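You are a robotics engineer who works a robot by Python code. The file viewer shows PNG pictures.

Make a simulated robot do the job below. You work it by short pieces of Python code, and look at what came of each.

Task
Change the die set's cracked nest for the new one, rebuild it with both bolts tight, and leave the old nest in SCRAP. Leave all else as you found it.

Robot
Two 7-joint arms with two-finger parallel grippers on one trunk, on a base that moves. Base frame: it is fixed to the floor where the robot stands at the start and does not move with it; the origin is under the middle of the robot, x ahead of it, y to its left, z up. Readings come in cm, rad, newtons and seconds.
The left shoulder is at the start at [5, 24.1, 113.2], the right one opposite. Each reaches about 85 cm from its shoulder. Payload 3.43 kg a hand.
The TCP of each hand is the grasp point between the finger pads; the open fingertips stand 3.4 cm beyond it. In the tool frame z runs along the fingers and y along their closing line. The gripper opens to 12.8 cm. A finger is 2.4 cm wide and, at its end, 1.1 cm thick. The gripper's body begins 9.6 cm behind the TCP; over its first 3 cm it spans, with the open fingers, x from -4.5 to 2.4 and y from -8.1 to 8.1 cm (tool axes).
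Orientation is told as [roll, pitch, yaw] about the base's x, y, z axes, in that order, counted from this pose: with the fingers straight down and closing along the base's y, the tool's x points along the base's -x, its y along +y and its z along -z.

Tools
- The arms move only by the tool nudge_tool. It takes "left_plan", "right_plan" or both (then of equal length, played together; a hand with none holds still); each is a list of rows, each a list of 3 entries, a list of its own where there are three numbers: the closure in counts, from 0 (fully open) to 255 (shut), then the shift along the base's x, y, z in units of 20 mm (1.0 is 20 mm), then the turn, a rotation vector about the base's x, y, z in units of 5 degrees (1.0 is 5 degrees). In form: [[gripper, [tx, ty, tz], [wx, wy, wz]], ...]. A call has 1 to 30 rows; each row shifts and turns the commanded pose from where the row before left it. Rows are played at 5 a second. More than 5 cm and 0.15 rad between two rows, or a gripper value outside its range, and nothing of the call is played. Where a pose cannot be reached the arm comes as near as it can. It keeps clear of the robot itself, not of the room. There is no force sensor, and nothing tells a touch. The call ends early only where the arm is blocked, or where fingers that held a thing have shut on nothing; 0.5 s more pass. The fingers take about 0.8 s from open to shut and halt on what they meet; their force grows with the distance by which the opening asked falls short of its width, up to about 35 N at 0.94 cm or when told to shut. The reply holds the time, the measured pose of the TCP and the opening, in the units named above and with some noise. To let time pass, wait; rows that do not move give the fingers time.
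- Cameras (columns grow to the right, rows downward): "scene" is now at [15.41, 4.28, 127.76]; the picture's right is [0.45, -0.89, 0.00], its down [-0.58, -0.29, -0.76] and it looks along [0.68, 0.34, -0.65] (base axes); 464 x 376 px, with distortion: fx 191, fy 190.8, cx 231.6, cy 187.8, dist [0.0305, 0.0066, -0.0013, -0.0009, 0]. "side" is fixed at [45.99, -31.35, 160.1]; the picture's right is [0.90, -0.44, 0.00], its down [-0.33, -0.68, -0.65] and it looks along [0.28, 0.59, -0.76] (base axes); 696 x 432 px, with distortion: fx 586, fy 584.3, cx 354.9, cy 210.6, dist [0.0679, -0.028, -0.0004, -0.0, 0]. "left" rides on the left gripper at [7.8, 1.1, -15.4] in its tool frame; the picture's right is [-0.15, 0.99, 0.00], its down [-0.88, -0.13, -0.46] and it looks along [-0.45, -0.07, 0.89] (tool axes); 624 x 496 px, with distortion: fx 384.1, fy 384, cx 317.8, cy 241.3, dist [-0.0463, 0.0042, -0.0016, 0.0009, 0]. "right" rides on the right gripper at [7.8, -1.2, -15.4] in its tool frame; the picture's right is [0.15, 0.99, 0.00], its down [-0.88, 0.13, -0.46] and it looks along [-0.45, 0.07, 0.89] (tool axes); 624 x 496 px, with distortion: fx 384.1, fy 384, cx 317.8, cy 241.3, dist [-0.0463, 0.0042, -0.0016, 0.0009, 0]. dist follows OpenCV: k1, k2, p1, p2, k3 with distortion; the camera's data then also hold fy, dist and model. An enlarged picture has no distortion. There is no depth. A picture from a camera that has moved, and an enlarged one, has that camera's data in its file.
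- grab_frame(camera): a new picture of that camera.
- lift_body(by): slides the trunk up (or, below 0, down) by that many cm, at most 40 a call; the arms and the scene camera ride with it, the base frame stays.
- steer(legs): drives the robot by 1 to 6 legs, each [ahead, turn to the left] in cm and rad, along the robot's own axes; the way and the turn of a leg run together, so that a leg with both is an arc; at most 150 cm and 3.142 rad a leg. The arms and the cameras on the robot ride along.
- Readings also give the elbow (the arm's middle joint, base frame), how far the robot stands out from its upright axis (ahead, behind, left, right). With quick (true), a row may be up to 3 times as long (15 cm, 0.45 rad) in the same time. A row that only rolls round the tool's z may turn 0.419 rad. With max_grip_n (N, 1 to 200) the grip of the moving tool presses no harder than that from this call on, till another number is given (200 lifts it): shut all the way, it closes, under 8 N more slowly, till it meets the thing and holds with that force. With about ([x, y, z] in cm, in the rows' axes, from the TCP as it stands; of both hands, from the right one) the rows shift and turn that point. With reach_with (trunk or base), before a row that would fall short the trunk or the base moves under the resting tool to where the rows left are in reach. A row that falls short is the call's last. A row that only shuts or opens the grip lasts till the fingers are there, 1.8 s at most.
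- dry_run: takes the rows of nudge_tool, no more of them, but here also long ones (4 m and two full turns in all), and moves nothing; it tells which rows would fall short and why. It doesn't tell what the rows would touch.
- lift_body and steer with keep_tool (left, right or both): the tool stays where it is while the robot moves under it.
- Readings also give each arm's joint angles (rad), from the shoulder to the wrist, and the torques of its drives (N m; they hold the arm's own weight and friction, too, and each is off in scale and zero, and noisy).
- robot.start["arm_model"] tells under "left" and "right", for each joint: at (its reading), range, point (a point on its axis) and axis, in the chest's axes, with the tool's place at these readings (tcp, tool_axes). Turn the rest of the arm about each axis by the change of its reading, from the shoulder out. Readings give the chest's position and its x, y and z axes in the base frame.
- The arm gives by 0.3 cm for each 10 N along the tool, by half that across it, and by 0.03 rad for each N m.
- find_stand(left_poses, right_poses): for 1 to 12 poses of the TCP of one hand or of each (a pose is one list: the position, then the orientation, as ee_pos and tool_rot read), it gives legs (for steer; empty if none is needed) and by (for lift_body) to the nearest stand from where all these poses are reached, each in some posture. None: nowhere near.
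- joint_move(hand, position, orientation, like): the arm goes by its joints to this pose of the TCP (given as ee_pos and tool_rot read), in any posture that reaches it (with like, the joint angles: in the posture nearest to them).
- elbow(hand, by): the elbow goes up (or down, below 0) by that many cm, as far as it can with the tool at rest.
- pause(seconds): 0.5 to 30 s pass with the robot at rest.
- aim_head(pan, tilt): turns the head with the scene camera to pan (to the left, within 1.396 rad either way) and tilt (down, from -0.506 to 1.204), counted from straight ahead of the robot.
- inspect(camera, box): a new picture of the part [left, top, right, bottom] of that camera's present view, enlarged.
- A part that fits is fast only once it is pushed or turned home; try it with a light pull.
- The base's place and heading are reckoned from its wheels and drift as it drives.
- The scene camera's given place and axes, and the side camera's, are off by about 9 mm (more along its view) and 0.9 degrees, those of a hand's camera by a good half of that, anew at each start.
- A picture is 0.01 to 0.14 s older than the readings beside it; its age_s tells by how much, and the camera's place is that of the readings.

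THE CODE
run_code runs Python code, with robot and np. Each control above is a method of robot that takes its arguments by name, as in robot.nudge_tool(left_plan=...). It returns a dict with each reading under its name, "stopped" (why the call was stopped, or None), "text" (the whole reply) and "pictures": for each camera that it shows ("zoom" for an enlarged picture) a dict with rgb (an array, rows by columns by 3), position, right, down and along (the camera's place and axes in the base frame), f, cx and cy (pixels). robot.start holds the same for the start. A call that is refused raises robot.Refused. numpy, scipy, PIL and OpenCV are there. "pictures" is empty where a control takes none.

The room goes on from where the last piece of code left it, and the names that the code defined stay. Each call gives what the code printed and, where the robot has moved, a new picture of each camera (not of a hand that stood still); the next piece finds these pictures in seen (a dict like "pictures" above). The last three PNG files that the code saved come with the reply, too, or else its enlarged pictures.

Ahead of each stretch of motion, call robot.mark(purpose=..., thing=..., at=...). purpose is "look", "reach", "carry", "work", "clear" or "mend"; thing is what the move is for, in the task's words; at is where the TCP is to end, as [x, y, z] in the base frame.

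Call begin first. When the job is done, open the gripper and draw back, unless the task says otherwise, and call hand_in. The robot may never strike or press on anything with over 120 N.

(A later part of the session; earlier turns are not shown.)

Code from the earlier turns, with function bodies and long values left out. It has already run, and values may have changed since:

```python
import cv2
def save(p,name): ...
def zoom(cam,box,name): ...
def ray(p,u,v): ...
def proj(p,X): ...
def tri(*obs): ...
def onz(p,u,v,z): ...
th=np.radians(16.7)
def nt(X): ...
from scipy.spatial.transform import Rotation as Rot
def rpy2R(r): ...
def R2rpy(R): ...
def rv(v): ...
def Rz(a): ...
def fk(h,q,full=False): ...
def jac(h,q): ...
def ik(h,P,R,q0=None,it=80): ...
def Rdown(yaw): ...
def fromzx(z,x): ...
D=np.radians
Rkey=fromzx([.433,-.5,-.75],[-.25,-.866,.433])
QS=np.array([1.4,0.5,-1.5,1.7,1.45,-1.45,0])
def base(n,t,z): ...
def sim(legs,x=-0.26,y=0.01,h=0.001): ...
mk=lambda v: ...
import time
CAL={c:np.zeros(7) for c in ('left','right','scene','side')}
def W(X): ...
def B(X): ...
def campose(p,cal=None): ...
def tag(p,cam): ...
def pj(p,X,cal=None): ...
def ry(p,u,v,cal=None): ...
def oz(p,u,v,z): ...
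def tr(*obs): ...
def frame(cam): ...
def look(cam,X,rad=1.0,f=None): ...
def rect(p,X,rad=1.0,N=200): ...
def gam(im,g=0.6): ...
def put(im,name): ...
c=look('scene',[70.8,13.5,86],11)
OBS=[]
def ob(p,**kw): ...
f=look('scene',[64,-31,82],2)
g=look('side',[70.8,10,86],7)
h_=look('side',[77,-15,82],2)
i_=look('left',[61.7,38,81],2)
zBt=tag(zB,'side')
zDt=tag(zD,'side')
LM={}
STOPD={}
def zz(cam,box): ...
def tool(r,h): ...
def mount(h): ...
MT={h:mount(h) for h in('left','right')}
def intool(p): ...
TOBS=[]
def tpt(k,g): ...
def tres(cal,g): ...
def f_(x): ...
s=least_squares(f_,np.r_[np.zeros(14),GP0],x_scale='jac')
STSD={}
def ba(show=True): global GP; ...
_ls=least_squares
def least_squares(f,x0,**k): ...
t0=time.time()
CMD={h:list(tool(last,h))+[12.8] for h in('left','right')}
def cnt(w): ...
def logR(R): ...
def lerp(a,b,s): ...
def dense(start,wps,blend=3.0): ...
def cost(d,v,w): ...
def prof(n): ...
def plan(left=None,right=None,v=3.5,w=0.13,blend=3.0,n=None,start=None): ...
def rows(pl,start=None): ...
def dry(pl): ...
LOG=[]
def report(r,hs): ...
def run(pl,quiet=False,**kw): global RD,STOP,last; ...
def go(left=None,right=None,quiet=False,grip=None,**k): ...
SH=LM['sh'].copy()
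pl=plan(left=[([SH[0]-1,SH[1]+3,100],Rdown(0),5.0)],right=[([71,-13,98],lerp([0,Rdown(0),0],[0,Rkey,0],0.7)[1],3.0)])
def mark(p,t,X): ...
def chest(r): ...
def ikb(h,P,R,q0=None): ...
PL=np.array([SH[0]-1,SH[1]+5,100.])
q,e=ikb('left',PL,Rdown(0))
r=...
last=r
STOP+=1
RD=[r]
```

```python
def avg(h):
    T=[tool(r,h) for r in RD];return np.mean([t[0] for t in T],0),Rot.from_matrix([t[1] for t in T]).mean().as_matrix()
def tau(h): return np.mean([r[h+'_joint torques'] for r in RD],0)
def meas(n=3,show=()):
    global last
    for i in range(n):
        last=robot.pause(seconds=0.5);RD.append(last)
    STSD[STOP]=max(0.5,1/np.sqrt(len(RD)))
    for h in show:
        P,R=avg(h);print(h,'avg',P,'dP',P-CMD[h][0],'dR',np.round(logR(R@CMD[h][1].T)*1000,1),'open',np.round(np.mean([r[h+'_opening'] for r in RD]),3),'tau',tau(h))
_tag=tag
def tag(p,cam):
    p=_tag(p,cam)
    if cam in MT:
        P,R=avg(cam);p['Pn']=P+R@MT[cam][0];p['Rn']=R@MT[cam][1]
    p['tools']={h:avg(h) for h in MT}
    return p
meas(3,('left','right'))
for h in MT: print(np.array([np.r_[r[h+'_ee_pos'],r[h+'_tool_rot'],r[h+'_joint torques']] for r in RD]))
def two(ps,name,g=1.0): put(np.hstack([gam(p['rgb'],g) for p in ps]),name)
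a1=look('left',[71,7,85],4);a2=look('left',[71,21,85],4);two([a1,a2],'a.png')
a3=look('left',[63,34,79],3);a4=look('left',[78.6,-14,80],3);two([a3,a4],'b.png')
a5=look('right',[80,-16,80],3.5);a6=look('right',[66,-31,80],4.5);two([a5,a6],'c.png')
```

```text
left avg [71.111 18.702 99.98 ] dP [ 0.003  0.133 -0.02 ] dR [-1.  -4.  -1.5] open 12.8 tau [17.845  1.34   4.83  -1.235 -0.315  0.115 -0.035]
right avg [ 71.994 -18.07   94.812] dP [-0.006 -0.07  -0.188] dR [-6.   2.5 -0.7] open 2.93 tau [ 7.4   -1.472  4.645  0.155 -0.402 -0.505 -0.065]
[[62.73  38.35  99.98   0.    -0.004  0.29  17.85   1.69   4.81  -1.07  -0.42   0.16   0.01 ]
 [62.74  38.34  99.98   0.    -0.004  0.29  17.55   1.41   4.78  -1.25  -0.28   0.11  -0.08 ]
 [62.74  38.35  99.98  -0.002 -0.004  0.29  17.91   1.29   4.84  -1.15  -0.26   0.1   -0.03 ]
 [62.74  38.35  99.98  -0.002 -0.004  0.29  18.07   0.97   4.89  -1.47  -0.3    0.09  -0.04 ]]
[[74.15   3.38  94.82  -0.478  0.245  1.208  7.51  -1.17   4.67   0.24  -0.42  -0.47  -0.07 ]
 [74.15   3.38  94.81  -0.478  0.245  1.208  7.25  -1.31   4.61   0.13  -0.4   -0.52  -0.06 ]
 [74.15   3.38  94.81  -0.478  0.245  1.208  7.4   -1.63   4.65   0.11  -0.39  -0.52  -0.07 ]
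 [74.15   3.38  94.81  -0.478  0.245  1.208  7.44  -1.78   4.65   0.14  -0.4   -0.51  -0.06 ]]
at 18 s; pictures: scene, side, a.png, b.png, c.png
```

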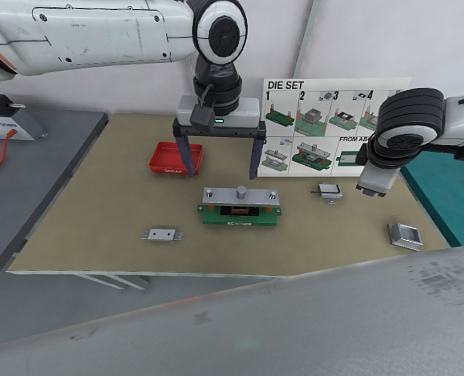

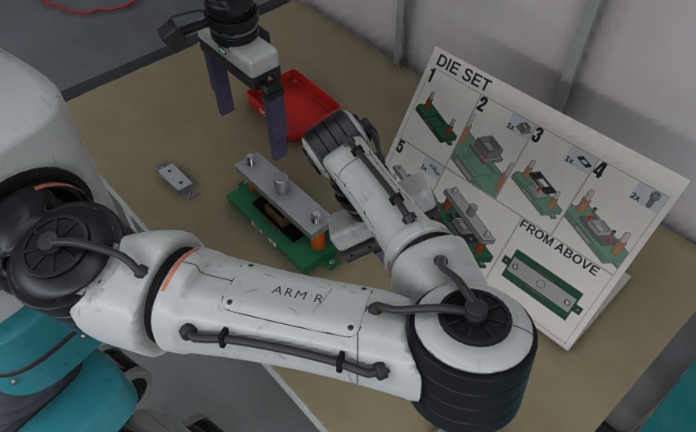

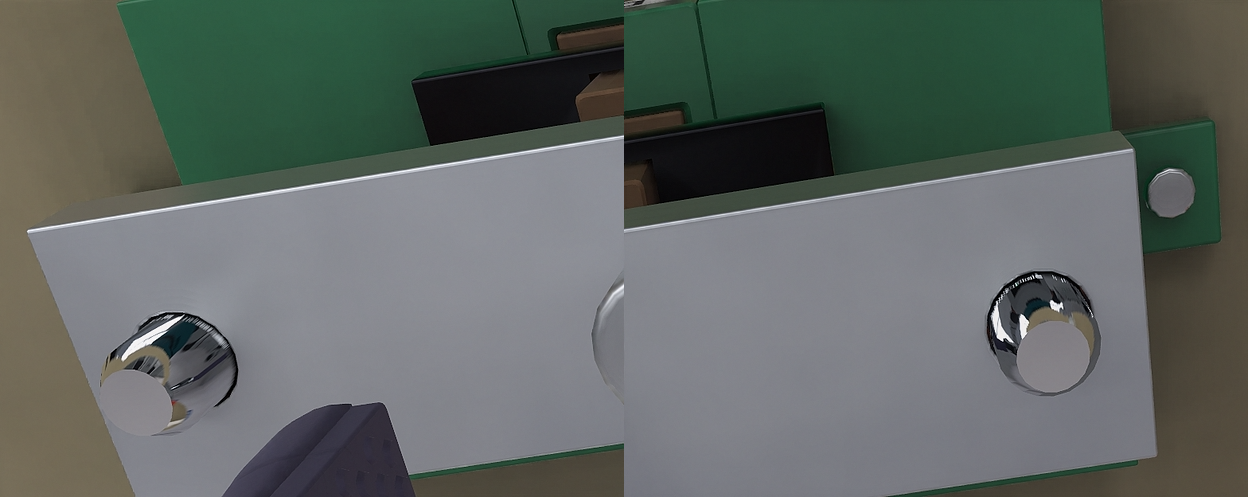

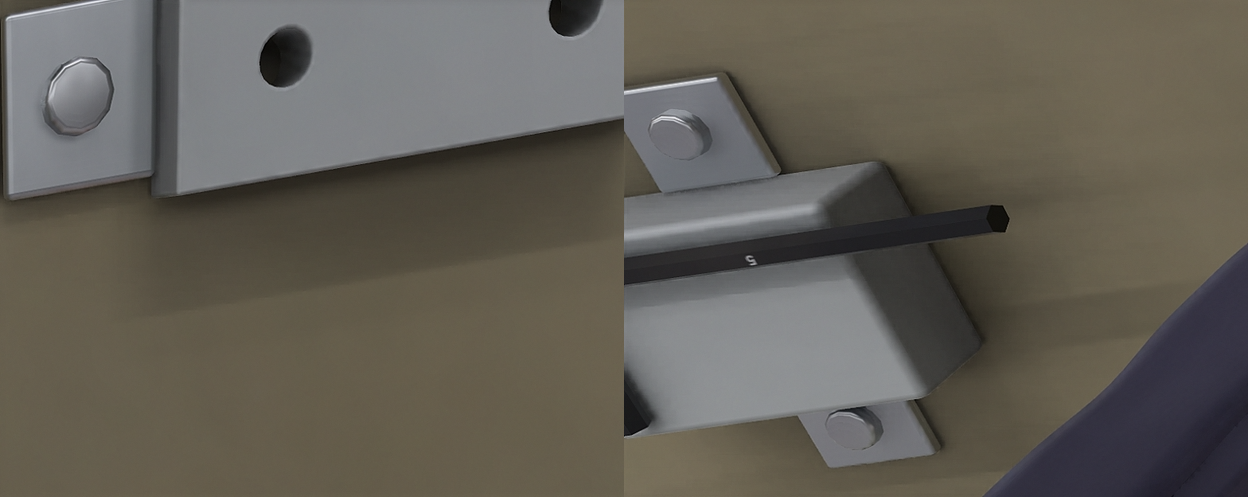

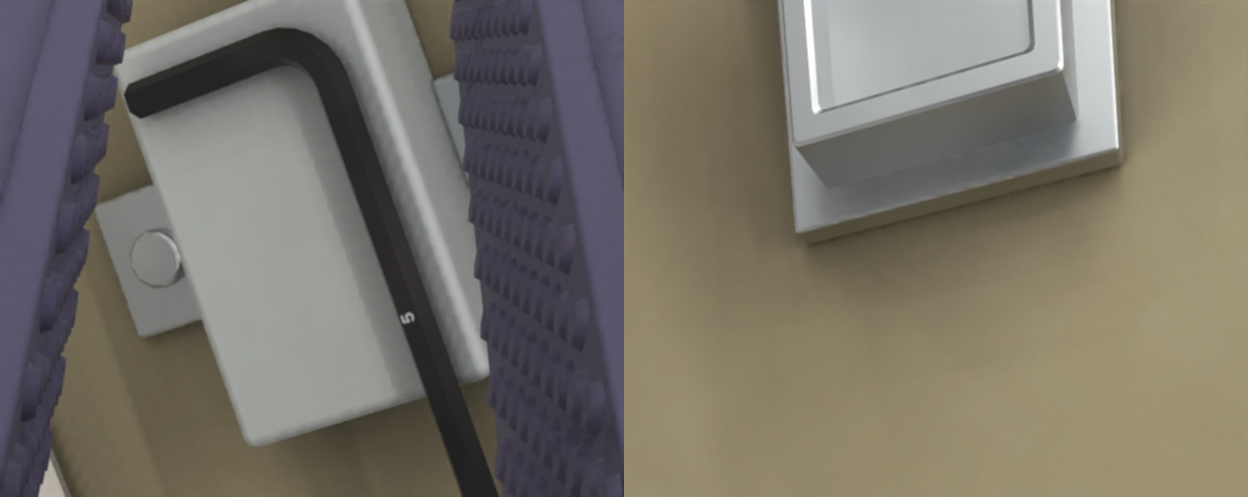

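```python
ob(a1,pR=(136,402),tFR=(27,231))
ob(a2,pL=(1052.5-624,357),tFL=(1134-624,149),tBL=(1157-624,456.5),rDL=(1171.5-624,193.5))
ob(a3,rHR=(80,92),hR=(285.5,56),cHBR=(176,195))
ob(a4,rKF=(675-624,137.5),rKB=(849-624,431),k5=(751-624,260),kT=(997.5-624,219))
ob(a5,rKB=(154.5,258),k5=(407.5,317.5))
ob(a6,nBL=(795-624,145),nFL=(1063-624,67),fBL=(796-624,234),fFL=(1120-624,147))
ob(f,nBL=(158,104),nFL=(177,200),nFR=(301,234),nBR=(274,133),fBL=(105,109),fFL=(126,229),fFR=(280,271))
ba()
for h in MT:
    p=_tag(robot.grab_frame(camera=h)['pictures'][h],h);P,R=tool(last,h);print(R.T@(p['Pn']-P),logR(R.T@p['Rn']@MT[h][1].T)*1000)
    c_,Rc=chest(last);Pf,Rf=fk(h,last[h+'_joint angles']);print('fk',Rc@Pf+c_-P,logR(Rc@Rf@R.T)*1000)
```

```text
cost 37.5 n 140 outliers [] GP [1.164 0.027 3.391]
left [0.333 0.246 0.76 ] [-2.113 -1.009  3.798  1.339] sd [0.026 0.047 0.106]
right [ 0.233  0.385 -0.775] [-11.216  -5.689   0.523  -0.639] sd [0.02 0.05 0.12]
scene [-0.269  0.732 -0.147] [ -2.383  10.101 -19.096   0.837] sd [0.137 0.265 0.246]
side [0.298 0.02  0.581] [-3.766  9.284 -6.191 -0.054] sd [0.331 0.393 0.421]
bFL [67.193 24.542 79.857] [0.084 0.063 0.143]
bFR [67.333  2.572 79.857] [0.071 0.058 0.142]
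cHBL [64.665 39.07  78.848] [0.065 0.05  0.125]
cHBR [64.688 32.084 78.846] [0.061 0.041 0.125]
cHFL [61.704 39.06  78.841] [0.064 0.05  0.124]
cHFR [61.725 32.07  78.847] [0.062 0.043 0.125]
fBL [ 69.429 -30.982  78.373] [0.074 0.111 0.242]
fFL [ 63.26  -29.293  78.423] [0.06  0.084 0.208]
hL [63.181 37.58  78.856] [0.064 0.049 0.125]
hR [63.188 33.584 78.852] [0.061 0.043 0.125]
k5 [ 78.844 -14.478  80.182] [0.063 0.041 0.122]
nBL [ 68.512 -31.471  80.809] [0.068 0.11  0.225]
nFL [ 63.751 -30.172  80.805] [0.058 0.093 0.212]
pL [72.162 22.384 88.158] [0.055 0.034 0.125]
pR [72.194  4.802 88.158] [0.054 0.05  0.124]
rDL [72.239 25.815 78.582] [0.073 0.044 0.171]
rDR [72.278  1.347 78.583] [0.094 0.069 0.17 ]
rHL [63.192 40.302 78.25 ] [0.066 0.05  0.124]
rHR [63.178 30.878 78.249] [0.062 0.042 0.125]
rKB [ 83.773 -16.508  78.246] [0.072 0.045 0.125]
rKF [ 76.927 -16.465  78.24 ] [0.067 0.052 0.125]
sh [72.233 13.618 89.457] [0.086 0.077 0.16 ]
tBL [74.668 24.092 86.295] [0.06  0.037 0.123]
tBR [74.721  3.063 86.297] [0.065 0.052 0.123]
tFL [69.702 24.068 86.296] [0.053 0.036 0.124]
tFR [69.753  3.109 86.291] [0.052 0.051 0.123]
[  7.778   0.973 -15.593] [-1.118  3.372 -0.304]
fk [-0.07  -0.083  0.045] [0.069 4.017 1.139]
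[  7.733  -1.161 -15.575] [-2.31  -0.492  1.325]
fk [-0.114  0.106  0.151] [ 2.934 -0.047  0.189]
at 18 s; pictures: none, as the robot has not moved
```

```python
def tag(p,cam):
    p=_tag(p,cam)
    if cam in MT:
        P,R=avg(cam);R2=p['Rn']@MT[cam][1].T;c_,Rc=chest(last);R3=Rc@fk(cam,last[cam+'_joint angles'])[1]
        Rm=Rot.from_matrix([R,R2,R3]).mean().as_matrix();P2=p['Pn']-Rm@MT[cam][0]
        p['raw']=(P,R,P2,R2,list(CMD[cam]),last[cam+'_joint angles'])
        p['Pn']=0.6*P+0.4*P2+Rm@MT[cam][0];p['Rn']=Rm@MT[cam][1]
    return p
class DD(dict):
    def get(self,k,d=None): return 1.7
STSD=DD()
ba(['sh','pL','pR','k5'])
mark('reach','top plate of the die set',[72.2,13.58,90.3])
go(left=[([72.2,13.55,95.5],None,4.0),([72.2,13.55,90.3],None,4.0)],v=2.5)
a1=look('left',[72.2,13.6,88.5],2);a2=look('left',LM['pL'],2.5);a3=look('left',LM['pR'],2.5);two([a3,a2],'a.png');put(a1['rgb'],'b.png')
```

```text
cost 29.1 n 140 outliers [] GP [1.165 0.038 3.397]
left [0.324 0.316 0.749] [ 1.376 -0.436  3.621  0.524] sd [0.03  0.056 0.106]
right [ 0.234  0.463 -0.771] [-7.406 -5.659  0.737 -1.915] sd [0.023 0.06  0.119]
scene [-0.131  0.669 -0.223] [ -3.854   8.512 -19.44    0.623] sd [0.168 0.275 0.256]
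side [ 0.613 -0.038  0.657] [-4.815  6.056 -5.922 -0.215] sd [0.359 0.394 0.448]
k5 [ 78.786 -14.503  80.239] [0.088 0.079 0.133]
pL [72.122 22.326 88.18 ] [0.07  0.055 0.134]
pR [72.166  4.732 88.181] [0.069 0.069 0.133]
sh [72.193 13.55  89.478] [0.095 0.089 0.167]
left t 19.4 P [72.239 13.616 90.35 ] dP [0.039 0.066 0.05 ] dR mrad [1.  2.  0.5] open 4.1 
   q [1.585, -0.112, -1.761, 1.3, 1.637, -1.393, 1.185] tau [18.47, -0.08, 4.52, -0.05, -0.34, 0.17, 0.0]
at 19 s; pictures: scene, left, side, a.png, b.png
```

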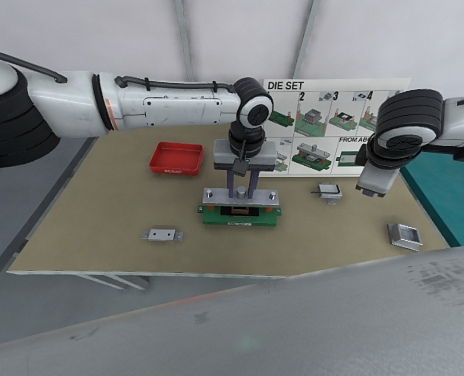

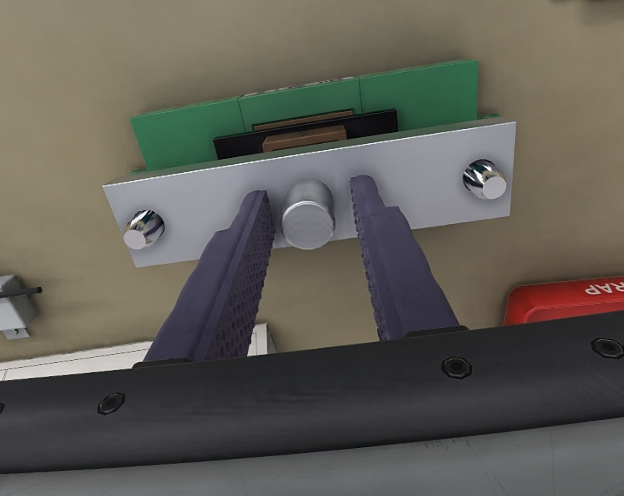

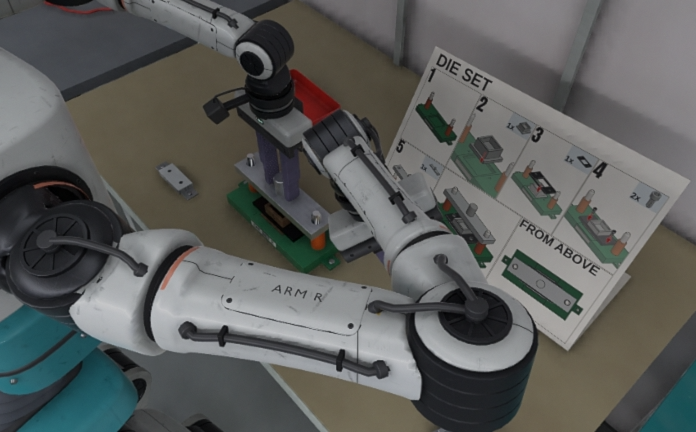

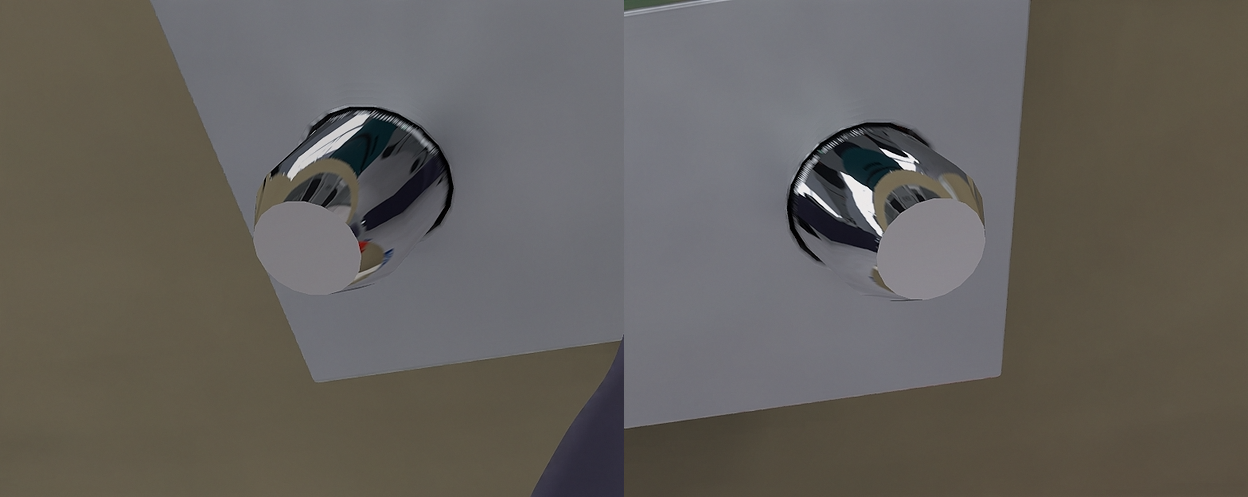

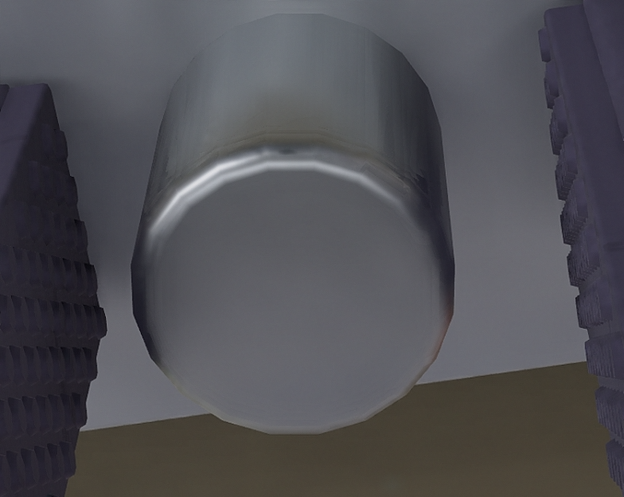

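```python
ob(a3,pR=(307,247.5),tBR=(315.5,383))
ob(a2,pL=(931-624,248.5),tBL=(1000.5-624,376))
TOBS.append((intool(a1),('tip',1,-1,4.1),(49,83)));TOBS.append((intool(a1),('tip',1,1,4.1),(543,9)))
ba(['sh','pL','pR','k5','tBL'])
def fix(p):
    s=STOPD.get((p['cam'],p['stop']))
    if s is None or p.get('fixed'): return p
    q=dict(p);c0=p['Pn']+p['Rn'][:,2]*(17.3 if p['cam']!='scene' else 0);Q=rv(s[3:])
    q['Pn']=c0+s[:3]+Q@(p['Pn']-c0);q['Rn']=Q@p['Rn'];q['fixed']=True;return q
def toolof(p):
    R=p['Rn']@MT[p['cam']][1].T;return p['Pn']-R@MT[p['cam']][0],R
P,R=toolof(fix(a1));print(P,logR(R@Rdown(0).T)*1000,(LM['pL']+LM['pR'])/2)
print(oz(fix(a1),293,292,89.4))
```

```text
cost 31.0 n 152 outliers [] GP [1.171 0.065 3.397]
left [0.335 0.328 0.684] [ 1.541 -0.847  3.686 -0.043] sd [0.028 0.052 0.078]
right [ 0.228  0.477 -0.847] [-7.15  -5.396  0.749 -2.517] sd [0.021 0.055 0.09 ]
scene [-0.128  0.653 -0.308] [ -3.709   8.521 -19.303   0.377] sd [0.163 0.274 0.247]
side [ 0.569 -0.091  0.592] [-4.895  6.08  -5.7   -0.234] sd [0.343 0.381 0.442]
k5 [ 78.722 -14.497  80.362] [0.073 0.072 0.103]
pL [72.067 22.316 88.298] [0.053 0.046 0.101]
pR [72.108  4.727 88.3  ] [0.053 0.057 0.1  ]
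sh [72.142 13.546 89.592] [0.085 0.083 0.143]
tBL [74.574 24.028 86.432] [0.058 0.048 0.1  ]
[72.206 13.635 90.299] [1.834 1.853 0.171] [72.087 13.522 88.299]
[72.165 13.496 89.4  ]
at 19 s; pictures: none, as the robot has not moved
```

```python
tauL0=tau('left').copy()
go(left=[(CMD['left'][0]+[-0.08,-0.11,0],None,2.8)],n=2,quiet=True)
def grip(h,w,f=None,quiet=False): return run({h:[[CMD[h][0],CMD[h][1],w]]},quiet,**({'max_grip_n':f} if f else {}))
grip('left',0)
TOP0=list(CMD['left'])
mark('carry','top plate of the die set',[74,55,83.3])
go(left=[(TOP0[0]+[0,0,1.2],)],v=0.5)
P,R=tool(last,'left')
if P[2]-CMD['left'][0][2]>-0.7:
    go(left=[(TOP0[0]+[0,0,5.5],)],v=1.0)
```

```text
left t 21.0 P [72.201 13.523 90.31 ] dP [0.081 0.083 0.01 ] dR mrad [3.  2.  0.5] open 2.47 
   q [1.585, -0.115, -1.761, 1.302, 1.635, -1.393, 1.19] tau [17.86, -0.31, 4.65, -0.33, -0.19, 0.21, -0.1]
left t 22.2 P [72.058 13.43  91.37 ] dP [-0.062 -0.01  -0.13 ] dR mrad [3.  2.  0.5] open 2.46 
   q [1.6, -0.113, -1.744, 1.306, 1.646, -1.414, 1.19] tau [20.78, -1.11, 6.86, -0.57, 0.02, 0.67, -0.05]
left t 24.1 P [72.249 13.508 95.69 ] dP [ 0.129  0.068 -0.11 ] dR mrad [1.  2.  0.5] open 2.46 
   q [1.662, -0.108, -1.676, 1.309, 1.689, -1.485, 1.187] tau [20.51, 0.19, 6.14, -1.3, -0.23, 0.01, -0.06]
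at 24 s; pictures: scene, left, side
```

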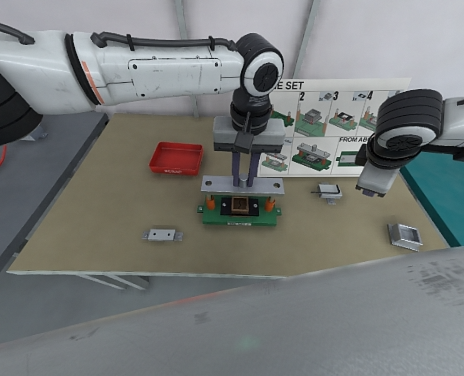

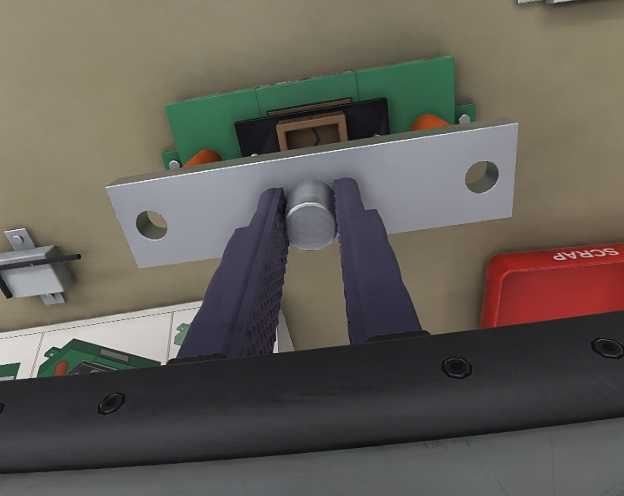

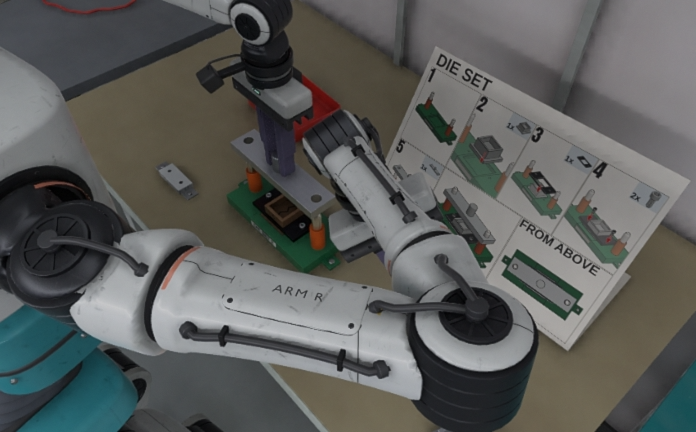

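```python
Pl,Rl=tool(last,'left')
tp1=look('left',Pl+[0,-8.8,-3.9],2.5);tp2=look('left',Pl+[0,8.8,-3.9],2.5);two([tp1,tp2],'a.png')
sc1=look('scene',[72,13.5,85],11);put(cv2.resize(gam(sc1['rgb'],0.8),None,fx=2,fy=2,interpolation=cv2.INTER_CUBIC),'b.png')
sd1=look('side',[72,11,82],5);put(cv2.resize(gam(sd1['rgb'],0.6),None,fx=1.5,fy=1.5,interpolation=cv2.INTER_CUBIC),'c.png')
def zat(p,u,v,xy):
    o,d=ry(p,u,v);s=((np.array(xy[:2])-o[:2])@d[:2])/(d[:2]@d[:2]);return o+d*s
print('plate bottom',zat(g,421,367,LM['tFR']),LM['tFR'])
print('table',zat(zBt,164,193,LM['bFL']),zat(zBt,399,419,LM['bFR']),LM['bFR'],zat(fix(c),45,287,LM['bFL']),zat(zDt,346,322,LM['cHFR']),LM['cHFR'],zat(fix(i_),172,182,LM['cHFL']))
```

```text
plate bottom [69.63   3.061 84.971] [69.668  3.034 86.43 ]
table [67.067 24.474 77.968] [67.188  2.527 78.006] [67.221  2.505 80.022] [67.04  24.547 77.972] [61.621 32.006 77.934] [61.598 32.013 78.99 ] [61.572 39.006 77.788]
at 24 s; pictures: a.png, b.png, c.png
```

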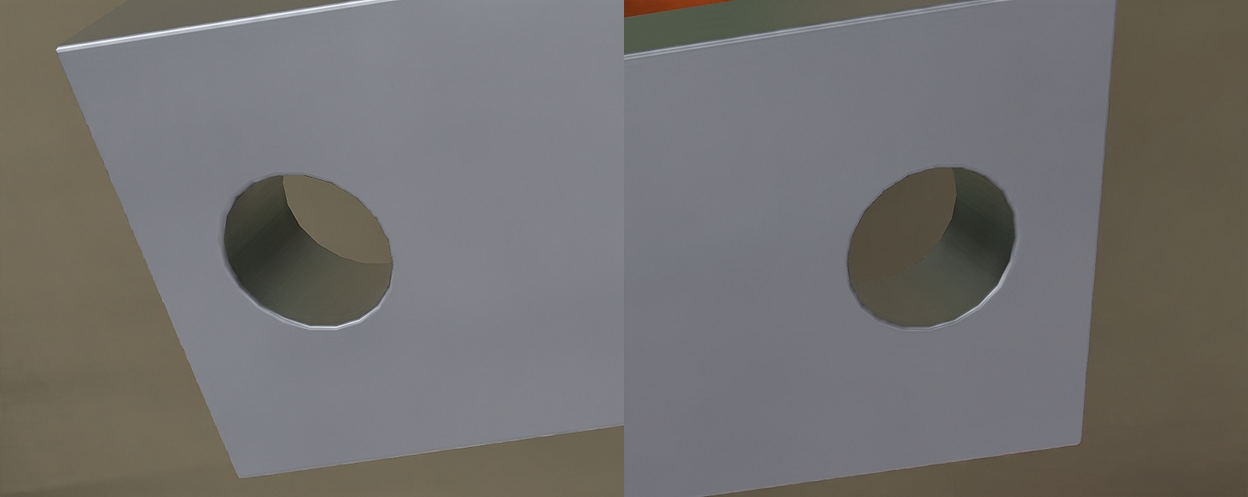

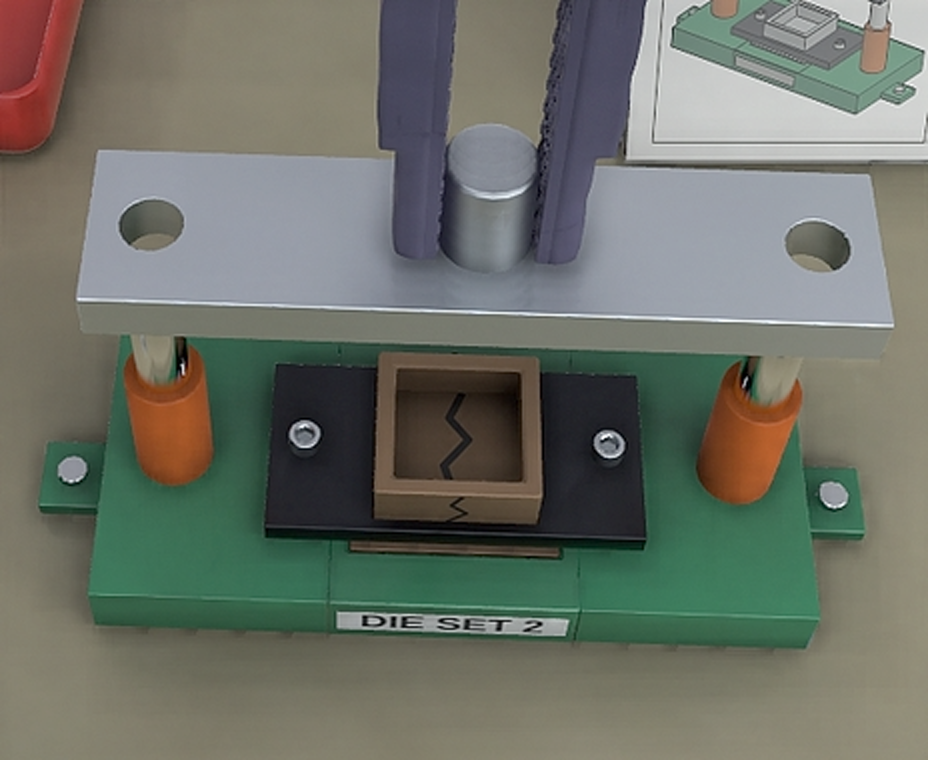

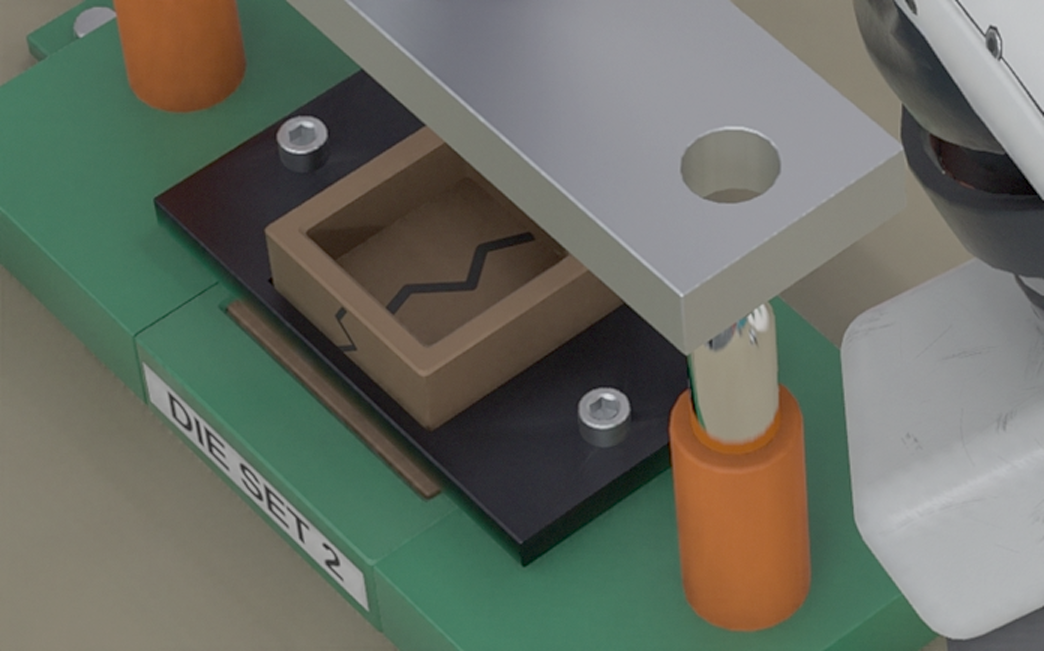

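```python
ob(sc1,sL=(304/2-.25,433/2-.25),sR=(609/2-.25,442.5/2-.25),rDL=(71.5/2-.25,468.5/2-.25),rDR=(834/2-.25,493.5/2-.25),bFL=(88/2-.25,593/2-.25),bFR=(821/2-.25,618/2-.25),cFL=(264/2,526/2),cFR=(647/2,538/2),cBL=(274/2,364/2),cBR=(637/2,376/2),oFL=(373/2,489/2),oFR=(543/2,494/2),oBL=(377/2,352/2),oBR=(540/2,357/2))
ob(sd1,sL=(301.5/1.5-.17,134/1.5-.17),sR=(604.5/1.5-.17,408/1.5-.17),cFL=(154/1.5,200/1.5),cFR=(523/1.5,544/1.5),oFL=(264/1.5,231/1.5),oFR=(427/1.5,377/1.5))
mark('carry','top plate of the die set',[74,54,83.25])
pl=plan(left=[([73,40,95.8],),([74,54,90],),([74,54,84.2],)],v=3.5,blend=5);dry(pl);run(pl)
go(left=[([74,54,83.25],)],v=0.4)
p=look('scene',[71.5,54,78.5],11);put(cv2.resize(p['rgb'],None,fx=2,fy=2),'a.png')
```

```text
dry 17 every row is in reach
STOPPED stopped in row 11 (left hand): the held thing left the tool; the commanded pose is now the measured one t: 26.5
left_ee_pos: [57.51, 63.43, 94.21]
left_tool_rot: [-0.001, 0.002, 0.29]
left_opening: 0.04
left_joint angles: [1.672, 0.67, -1.749, 1.597, 1.651, -1.454, 0.693]
left_joint torques: [17.85, -0.21, 5.04, -0.71, -0.37, 0.05, -0.06]
left_elbow: [29.52, 73.55, 121.23]
right_ee_pos: [74.16, 3.4, 94.81]
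right_tool_rot: [-0.478, 0.245, 1.208]
right_opening: 2.93
right_joint angles: [1.829, 1.295, -2.0, 2.325, 1.115, -1.763, 0.262]
right_joint torques: [7.51, -1.82, 4.6, 0.0, -0.41, -0.54, -0.01]
right_elbow: [62.95, -17.41, 121.07]
left joints allow a turn about the tool's z of: [3.665, -2.269]
trunk travel left (down, up): [-36.1, 4.0]
robot x, y, heading: [23.07, 21.69, 0.517]
stands out: [55.0, 28.0, 48.6, 59.9]
chest position: [23.25, 21.83, 119.14]
chest axes: [[0.8725, 0.4886, 0.0], [-0.4886, 0.8725, -0.0004], [-0.0002, 0.0003, 1.0]]
head pan, tilt: [-0.199, 0.948]
stopped in row 11 (left hand): the held thing left the tool; the commanded pose is now the measured one
left t 26.5 P [73.312 44.229 94.21 ] dP [-0.688 -9.771 10.01 ] dR mrad [-1.   2.  -1.5] open 0.04 
   q [1.672, 0.67, -1.749, 1.597, 1.651, -1.454, 0.693] tau [17.85, -0.21, 5.04, -0.71, -0.37, 0.05, -0.06]
Traceback (most recent call last):
  File "code29", line 5, in <module>
    pl=plan(left=[([73,40,95.8],),([74,54,90],),([74,54,84.2],)],v=3.5,blend=5);dry(pl);run(pl)
                                                                                        ~~~^^^^
  File "code21", line 64, in run
    print('STOPPED',r['stopped'],r['text']);report(r,pl);raise RuntimeError('stopped')
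                                                         ^^^^^^^^^^^^^^^^^^^^^^^^^^^^^
RuntimeError: stopped
at 27 s; pictures: scene, left, side
```

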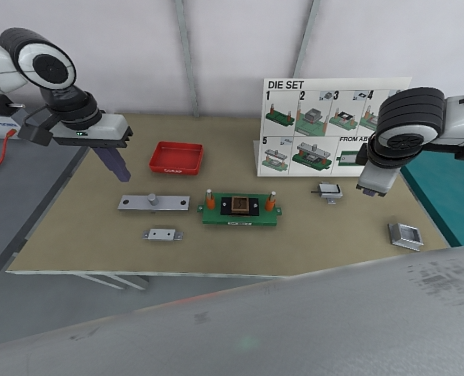

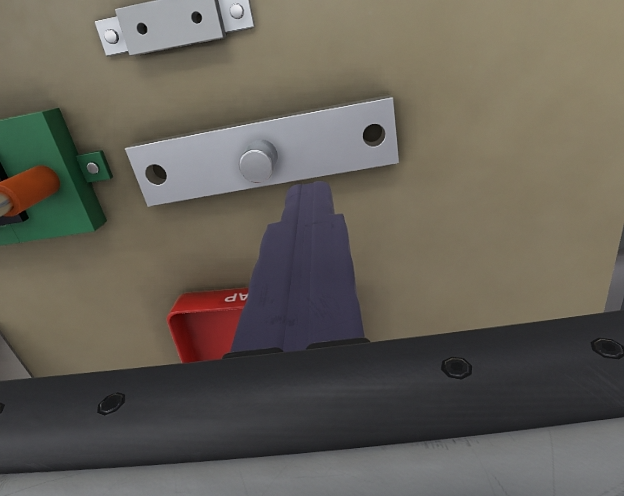

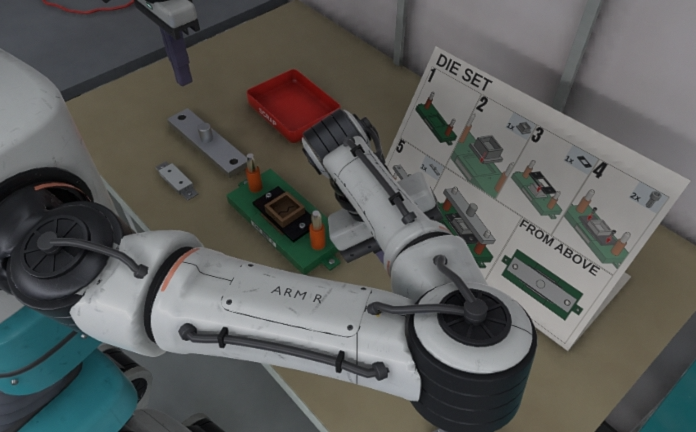

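```python
CMD['left']=list(tool(last,'left'))+[0.0]
print([r_[0] for r_ in rows(pl)['left_plan']])
b1=look('left',[72,33,79.4],5);b2=look('left',[72,45,79.4],5);two([b1,b2],'a.png')
b3=look('left',[63,35.5,79],4.2);b4=look('left',[70,25,79],3);two([b3,b4],'b.png')
b5=zz('left',[258,150,362,233]);b6=look('scene',[70,35,79],12);put(np.hstack([gam(b5['rgb']),cv2.resize(b6['rgb'],(607,497))]),'c.png')
```

```text
[255.0, 255.0, 255.0, 255.0, 255.0, 255.0, 255.0, 255.0, 255.0, 255.0, 255.0, 255.0, 255.0, 255.0, 255.0, 255.0, 255.0]
at 27 s; pictures: a.png, b.png, c.png
```

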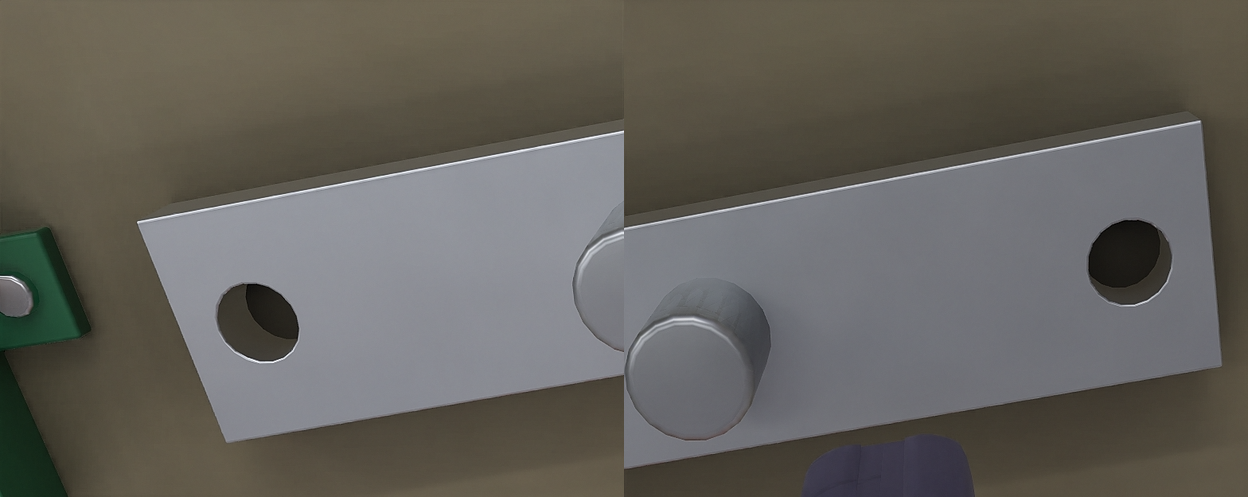

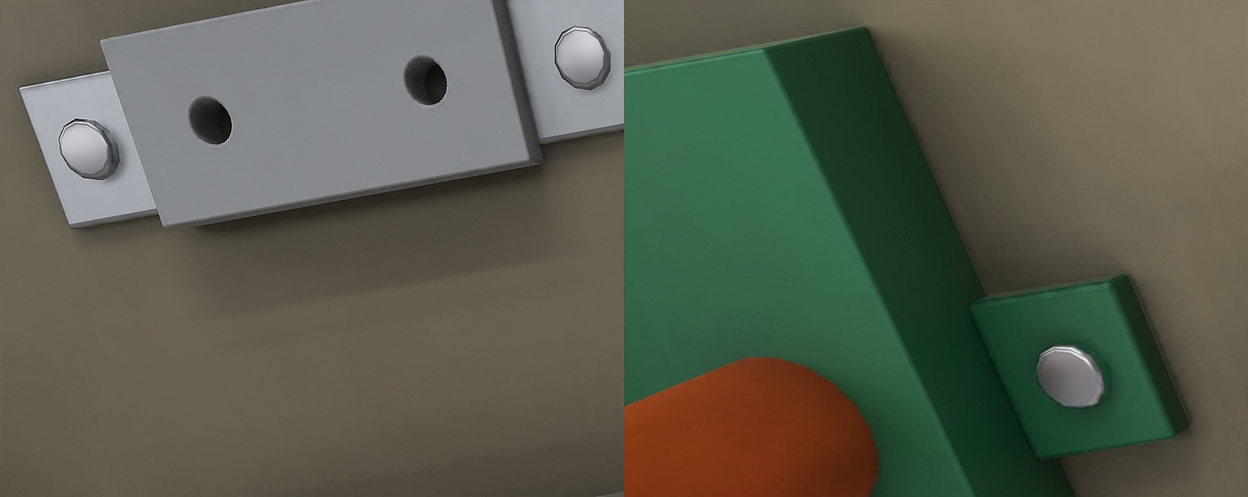

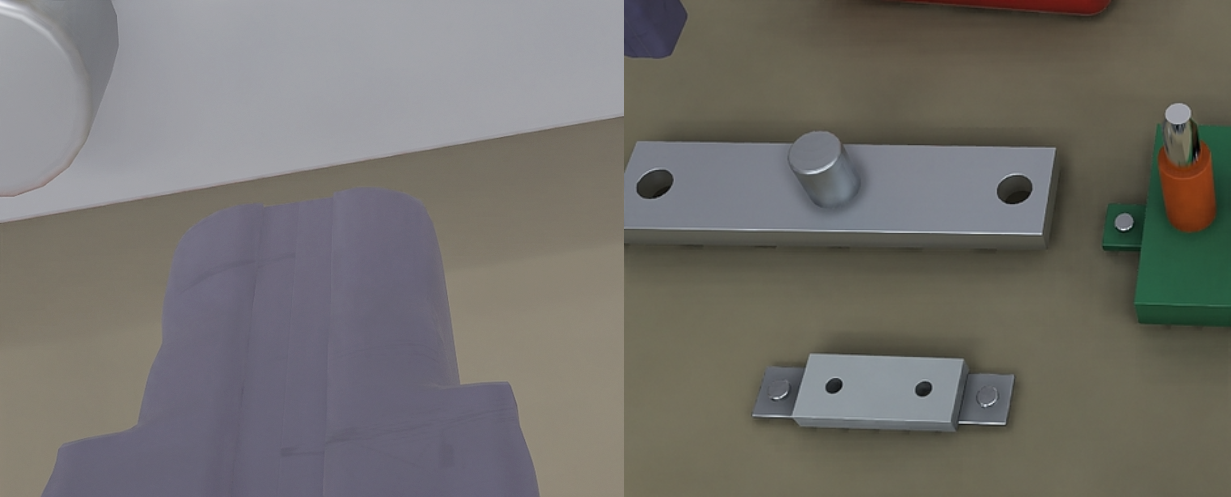

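```python
ob(b3,hR=(210.5,120),hL=(425.5,80),cHFR=(100,40),cHBR=(163,227),cHBL=(529.5,164),rHR=(86,148.5),rHL=(580,58.5))
ob(b4,bFL=(764-624,48),rDL=(1067-624,378))
ba(['pL','pR','hL','hR','k5','sL','sR','cFL','cFR','oFL','oFR'])
TC=[oz(fix(b1),137,222,79.4),oz(fix(b1),226,442,79.4),oz(fix(b2),1201-624,121,79.4),oz(fix(b2),1222-624,366.5,79.4)]
TH=[oz(fix(b1),257.5,322.5,79.4),oz(fix(b2),1130-624,262,79.4)];print(TC,TH,np.mean(TC,0))
zk=LM['k5'][2]-0.25
kT=oz(fix(a4),997.5-624,219,zk);print('tip',kT,oz(h_,198,85,zk),oz(fix(e),101,176,zk))
print('axis pts',oz(fix(a5),477,490,zk),oz(fix(a5),350,130,zk),'short',oz(fix(a5),133,101,zk),oz(fix(a5),250,57,zk))
print('side: short end',oz(h_,543,232,zk),oz(h_,490,280,zk),'long',oz(h_,420,275,zk))
print('block corner',oz(fix(a5),253,445,zk-0.25),oz(fix(a5),474,372,zk-.25))
```

```text
cost 38.0 n 188 outliers [('right', 0, 'bFL', array([-1.1,  3.1]))] GP [1.171 0.065 3.397]
left [0.333 0.335 0.688] [ 1.876 -0.741  3.475 -0.3  ] sd [0.027 0.05  0.078]
right [ 0.229  0.485 -0.844] [-6.697 -5.408  0.791 -2.43 ] sd [0.02  0.053 0.089]
scene [-0.145  0.713 -0.324] [ -3.386   8.901 -19.664   0.452] sd [0.157 0.263 0.242]
side [ 0.518 -0.161  0.497] [-5.662  6.549 -5.672 -0.072] sd [0.33  0.359 0.438]
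cFL [69.17  19.301 80.782] [0.074 0.083 0.132]
cFR [69.232  7.713 80.782] [0.073 0.077 0.132]
hL [63.023 37.526 78.999] [0.058 0.047 0.096]
hR [63.033 33.524 78.996] [0.057 0.044 0.096]
k5 [ 78.72  -14.508  80.347] [0.069 0.071 0.095]
oFL [69.652 16.042 82.296] [0.08  0.091 0.152]
oFR [69.692 10.99  82.389] [0.078 0.085 0.147]
pL [72.053 22.322 88.295] [0.049 0.041 0.096]
pR [72.097  4.733 88.297] [0.05  0.057 0.095]
sL [72.103 18.262 81.412] [0.076 0.083 0.131]
sR [72.148  8.823 81.412] [0.076 0.077 0.131]
[array([70.866, 29.468, 79.4  ]), array([75.813, 29.572, 79.4  ]), array([70.347, 50.48 , 79.4  ]), array([75.333, 50.611, 79.4  ])] [array([73.296, 31.199, 79.4  ]), array([72.859, 48.866, 79.4  ])] [73.09  40.032 79.4  ]
Traceback (most recent call last):
  File "code31", line 8, in <module>
    kT=oz(fix(a4),997.5-624,219,zk);print('tip',kT,oz(h_,198,85,zk),oz(fix(e),101,176,zk))
                                                                       ~~~^^^
  File "code26", line 7, in fix
    s=STOPD.get((p['cam'],p['stop']))
                 ~^^^^^^^
IndexError: invalid index to scalar variable.
at 27 s; pictures: none, as the robot has not moved
```

```python
e_=[p for p,k,u,v in OBS if k=='k5' and p['cam']=='scene'][0]
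print('tip',kT,oz(h_,198,85,zk),oz(fix(e_),101,176,zk))
print('axis pts',oz(fix(a5),477,490,zk),oz(fix(a5),350,130,zk),'short',oz(fix(a5),133,101,zk),oz(fix(a5),250,57,zk))
print('side: short end',oz(h_,543,232,zk),oz(h_,490,280,zk),'long',oz(h_,420,275,zk), oz(fix(a4),2,268,zk))
print('block corner',oz(fix(a5),253,445,zk-0.25),oz(fix(a5),474,372,zk-.25))
print(last.keys())
```

```text
tip [78.693 -9.761 80.097] [78.663 -9.739 80.097] [78.647 -9.724 80.097]
axis pts [ 78.714 -11.726  80.097] [ 78.7   -17.422  80.097] short [ 82.05  -18.997  80.097] [ 79.869 -18.981  80.097]
side: short end [ 82.068 -19.068  80.097] [ 79.938 -19.093  80.097] long [ 78.699 -17.767  80.097] [ 78.626 -17.177  80.097]
block corner [ 82.221 -13.293  79.847] [ 78.226 -13.395  79.847]
dict_keys(['stopped', 'text', 't', 'left_ee_pos', 'left_tool_rot', 'left_opening', 'left_joint angles', 'left_joint torques', 'left_elbow', 'right_ee_pos', 'right_tool_rot', 'right_opening', 'right_joint angles', 'right_joint torques', 'right_elbow', "left joints allow a turn about the tool's z of", 'trunk travel left (down, up)', 'robot x, y, heading', 'stands out', 'chest position', 'chest axes', 'head pan, tilt', 'stopped in row 11 (left hand)', 'pictures'])
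at 27 s; pictures: none, as the robot has not moved
```

```python
KT=np.array([78.68,-9.75,80.10]);KL=9.27;KS=3.35
# key frame: columns a (tip->corner), b, s (short arm); origin at the long arm's tip
Kr=np.stack([[0,-1,0],np.cross([1,0,0],[0,-1,0]),[1,0,0]],1).astype(float)
tipR=np.array([-0.15,0,2.55]);KinR=Rkey.T@Kr
PK=KT-Rkey@tipR;print(PK,ikb('right',PK,Rkey,last['right_joint angles']))
tipL=np.array([-3.2,0,2.6])
def hand_poses(tip,psi):
    K=Rdown(psi);RR=K@KinR.T
    return (np.array(tip)-K@tipL,K),(np.array(tip)-RR@tipR,RR)
c_,Rc=chest(last)
for tip in ([64,16,92],[64,22,92],[68,18,95],[62,26,90]):
  for psi in (-60,-40,-20):
    (Pl,Rl),(Pr,Rr)=hand_poses(tip,D(psi))
    q=np.array(ikb('right',PK,Rkey,last['right_joint angles'])[0])
    for s_ in np.linspace(0,1,8)[1:]:
        w_=lerp([PK+[-3,0,8],Rkey,0],[Pr,Rr,0],s_);q,er=ik('right',Rc.T@(w_[0]-c_),Rc.T@w_[1],q,it=25)
    ql,el=ikb('left',Pl,Rl)
    print(tip,psi,'R',np.round(q,2),round(er,2),np.round(Rc@fk('right',q,True)[2][3]+c_),'L',np.round(ql,2),round(el,2),'rot',round(np.degrees(np.linalg.norm(logR(Rr@Rkey.T)))))
```

```text
[77.538 -8.605 82.077] (array([ 1.216,  0.821, -1.824,  1.996,  0.622, -1.759,  0.121]), np.float64(3.547818440907811e-14))
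[64, 16, 92] -60 R [ 0.31  1.19 -1.09  2.51  0.02 -0.52  2.68] 2.41 [ 50. -35. 107.] L [ 1.68  0.15 -1.7   1.86  1.64 -1.43  0.43] 0.0 rot 159
[64, 16, 92] -40 R [ 0.71  1.27 -1.3   2.34  1.54 -0.26  1.26] 0.0 [ 52. -35. 111.] L [ 1.69  0.13 -1.7   1.88  1.65 -1.42  0.81] 0.0 rot 145
[64, 16, 92] -20 R [ 0.62  1.11 -1.02  2.07  2.11 -0.77  0.62] 0.0 [ 54. -32. 107.] L [ 1.69  0.1  -1.7   1.87  1.65 -1.42  1.19] 0.0 rot 132
[64, 22, 92] -60 R [ 0.39  0.9  -1.14  2.48  0.08 -0.75  2.56] 0.0 [ 52. -29. 100.] L [ 1.68  0.34 -1.71  1.97  1.63 -1.43  0.35] 0.0 rot 159
[64, 22, 92] -40 R [ 0.69  1.04 -1.25  2.31  1.02 -0.39  1.78] 0.0 [ 56. -31. 106.] L [ 1.69  0.33 -1.72  1.99  1.63 -1.43  0.74] 0.0 rot 145
[64, 22, 92] -20 R [ 0.71  0.93 -1.09  2.04  1.9  -0.73  0.84] 0.0 [ 57. -28. 105.] L [ 1.69  0.3  -1.72  2.    1.63 -1.42  1.12] 0.0 rot 132
[68, 18, 95] -60 R [ 0.56  1.12 -1.11  2.49  0.33 -0.59  2.56] 0.0 [ 53. -33. 107.] L [ 1.74  0.19 -1.68  1.74  1.72 -1.47  0.27] 0.0 rot 159
[68, 18, 95] -40 R [ 0.83  1.18 -1.24  2.26  1.6  -0.38  1.33] 0.0 [ 55. -33. 111.] L [ 1.74  0.17 -1.68  1.76  1.72 -1.46  0.66] 0.0 rot 145
[68, 18, 95] -20 R [ 0.74  1.   -0.97  1.96  2.08 -0.88  0.73] 0.0 [ 57. -30. 106.] L [ 1.74  0.15 -1.68  1.77  1.72 -1.46  1.03] 0.0 rot 132
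[62, 26, 90] -60 R [ 0.33  0.71 -1.19  2.41 -0.03 -0.83  2.52] 0.0 [ 51. -25.  96.] L [ 1.63  0.49 -1.73  2.1   1.55 -1.43  0.34] 0.0 rot 159
[62, 26, 90] -40 R [ 0.58  0.86 -1.21  2.27  0.75 -0.49  1.93] 0.0 [ 56. -27. 101.] L [ 1.63  0.47 -1.73  2.12  1.55 -1.43  0.73] 0.0 rot 145
[62, 26, 90] -20 R [ 0.71  0.81 -1.17  2.03  1.73 -0.66  0.96] 0.0 [ 58. -26. 102.] L [ 1.64  0.44 -1.74  2.13  1.55 -1.42  1.11] 0.0 rot 132
at 27 s; pictures: none, as the robot has not moved
```

```python
def boxpts(x,y,z,d=0.4):
    g=[np.linspace(a,b,max(2,int(abs(b-a)/d)+1)) for a,b in(x,y,z)];P=np.stack(np.meshgrid(*g,indexing='ij'),-1)
    m=np.zeros(P.shape[:3],bool);m[[0,-1]]=1;m[:,[0,-1]]=1;m[:,:,[0,-1]]=1;return P[m]
def gpts(w):
    o=[]
    for s in(1,-1):
        for hx,tk,z in((1.2,1.1,(0,3.4)),(1.35,1.7,(-4,0)),(1.5,2.2,(-9.6,-4))): o.append(boxpts((-hx,hx),(s*w/2,s*(w/2+tk)),z,0.5))
    o+=[boxpts((-4.5,2.6),(-8.5,8.5),(-15,-9.6),1),boxpts((4,10.5),(-3.5,3.5),(-19,-13.5),1.2),boxpts((-5,5),(-5,5),(-28,-15),2)]
    return np.vstack(o)
def sbox(X,lo,hi):
    c=(np.array(lo)+hi)/2;q=np.abs(X-c)-(np.array(hi)-c);return np.linalg.norm(np.maximum(q,0),axis=1)+np.minimum(q.max(1),0)
def scyl(X,c,r,top):
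    q=np.stack([np.linalg.norm(X[:,:2]-np.array(c[:2]),axis=1)-r,X[:,2]-top],1);return np.linalg.norm(np.maximum(q,0),axis=1)+np.minimum(q.max(1),0)
ENV={'table':lambda X:sbox(X,[52,-45,70],[115,70,77.95]),'base':lambda X:sbox(X,[67.1,2.5,70],[77.1,24.5,80.02]),
 'postL':lambda X:np.minimum(scyl(X,LM['pL'],1.15,85),scyl(X,LM['pL'],.8,88.3)),'postR':lambda X:np.minimum(scyl(X,LM['pR'],1.15,85),scyl(X,LM['pR'],.8,88.3)),
 'nest':lambda X:sbox(X,[69.6,11,70],[74.7,16.05,82.35]),'block':lambda X:sbox(X,[78.0,-19.8,70],[82.3,-13.3,79.85]),
 'top':lambda X:np.minimum(sbox(X,[70.3,29.4,70],[75.8,50.6,79.4]),scyl(X,[73.09,40.03],1.25,82.6)),
 'sheet':lambda X:np.maximum(np.maximum((86.3+(X[:,2]-78)*0.25-X[:,0])*0.97,X[:,1]-8),X[:,2]-108)}
def clear(pl):
    for h,ps in pl.items():
        m={k:99 for k in ENV}
        for p in ps:
            X=gpts(p[2])@p[1].T+p[0]
            for k in ENV: m[k]=min(m[k],ENV[k](X).min())
        print(h,{k:round(float(v),2) for k,v in m.items() if v<4})
from scipy.spatial import cKDTree
def gap(a,b): return round(float(cKDTree(gpts(a[2])@a[1].T+a[0]).query(gpts(b[2])@b[1].T+b[0])[0].min()),2)
HT=np.array([70,14,95.]);(HLp,HLr),(HRp,HRr)=hand_poses(HT,D(-25));print('gap',gap([HLp,HLr,2.0],[HRp,HRr,.5]),gap([HLp,HLr,.5],[HRp,HRr,1.6]))
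clear(plan(right=[(PK-4*Rkey[:,2],Rkey,1.6),(PK,Rkey,1.4)]))
pl=plan(left=[([70,36,97],None,2.2),([68.5,24,99],HLr,2.2)],right=[(PK-5.5*Rkey[:,2],Rkey,1.5),(PK-2.5*Rkey[:,2],Rkey,1.5)],v=3);clear(pl);dry(pl)
mark('reach','hex key',PK);run(pl)
k1=look('right',KT+[0,-1,0],2.5);k2=look('right',[79,-17,80],3.5);two([k1,k2],'a.png',0.7)
s1=look('left',LM['sL'],1);s2=look('left',LM['sR'],1);two([s2,s1],'b.png',0.7)
s3=look('left',LM['pL'],1);s4=look('left',LM['bFL'],1);two([s3,s4],'c.png',0.7)
```

```text
gap 0.54 0.42
right {'table': 0.16, 'base': 3.89, 'postR': 2.3, 'block': 1.96}
left {}
right {'table': 2.01, 'postR': 2.3, 'block': 3.77}
dry 11 every row is in reach
left t 29.1 P [68.624 23.94  99.22 ] dP [ 0.124 -0.06   0.22 ] dR mrad [ 1.3  0.5 -2.1] open 2.07 
   q [1.731, 0.258, -1.639, 1.703, 1.721, -1.527, 0.778] tau [17.72, 0.71, 5.02, -0.97, -0.28, 0.11, -0.08]
right t 29.1 P [76.292 -7.364 83.78 ] dP [-0.164 -0.009 -0.172] dR mrad [-6.3  7.5 -3.8] open 1.6 
   q [1.527, 0.707, -2.154, 2.053, 0.836, -1.676, 0.323] tau [11.73, 1.04, 4.05, 1.17, -0.44, -0.7, -0.09]
at 29 s; pictures: scene, right, left, side, a.png, b.png, c.png
```

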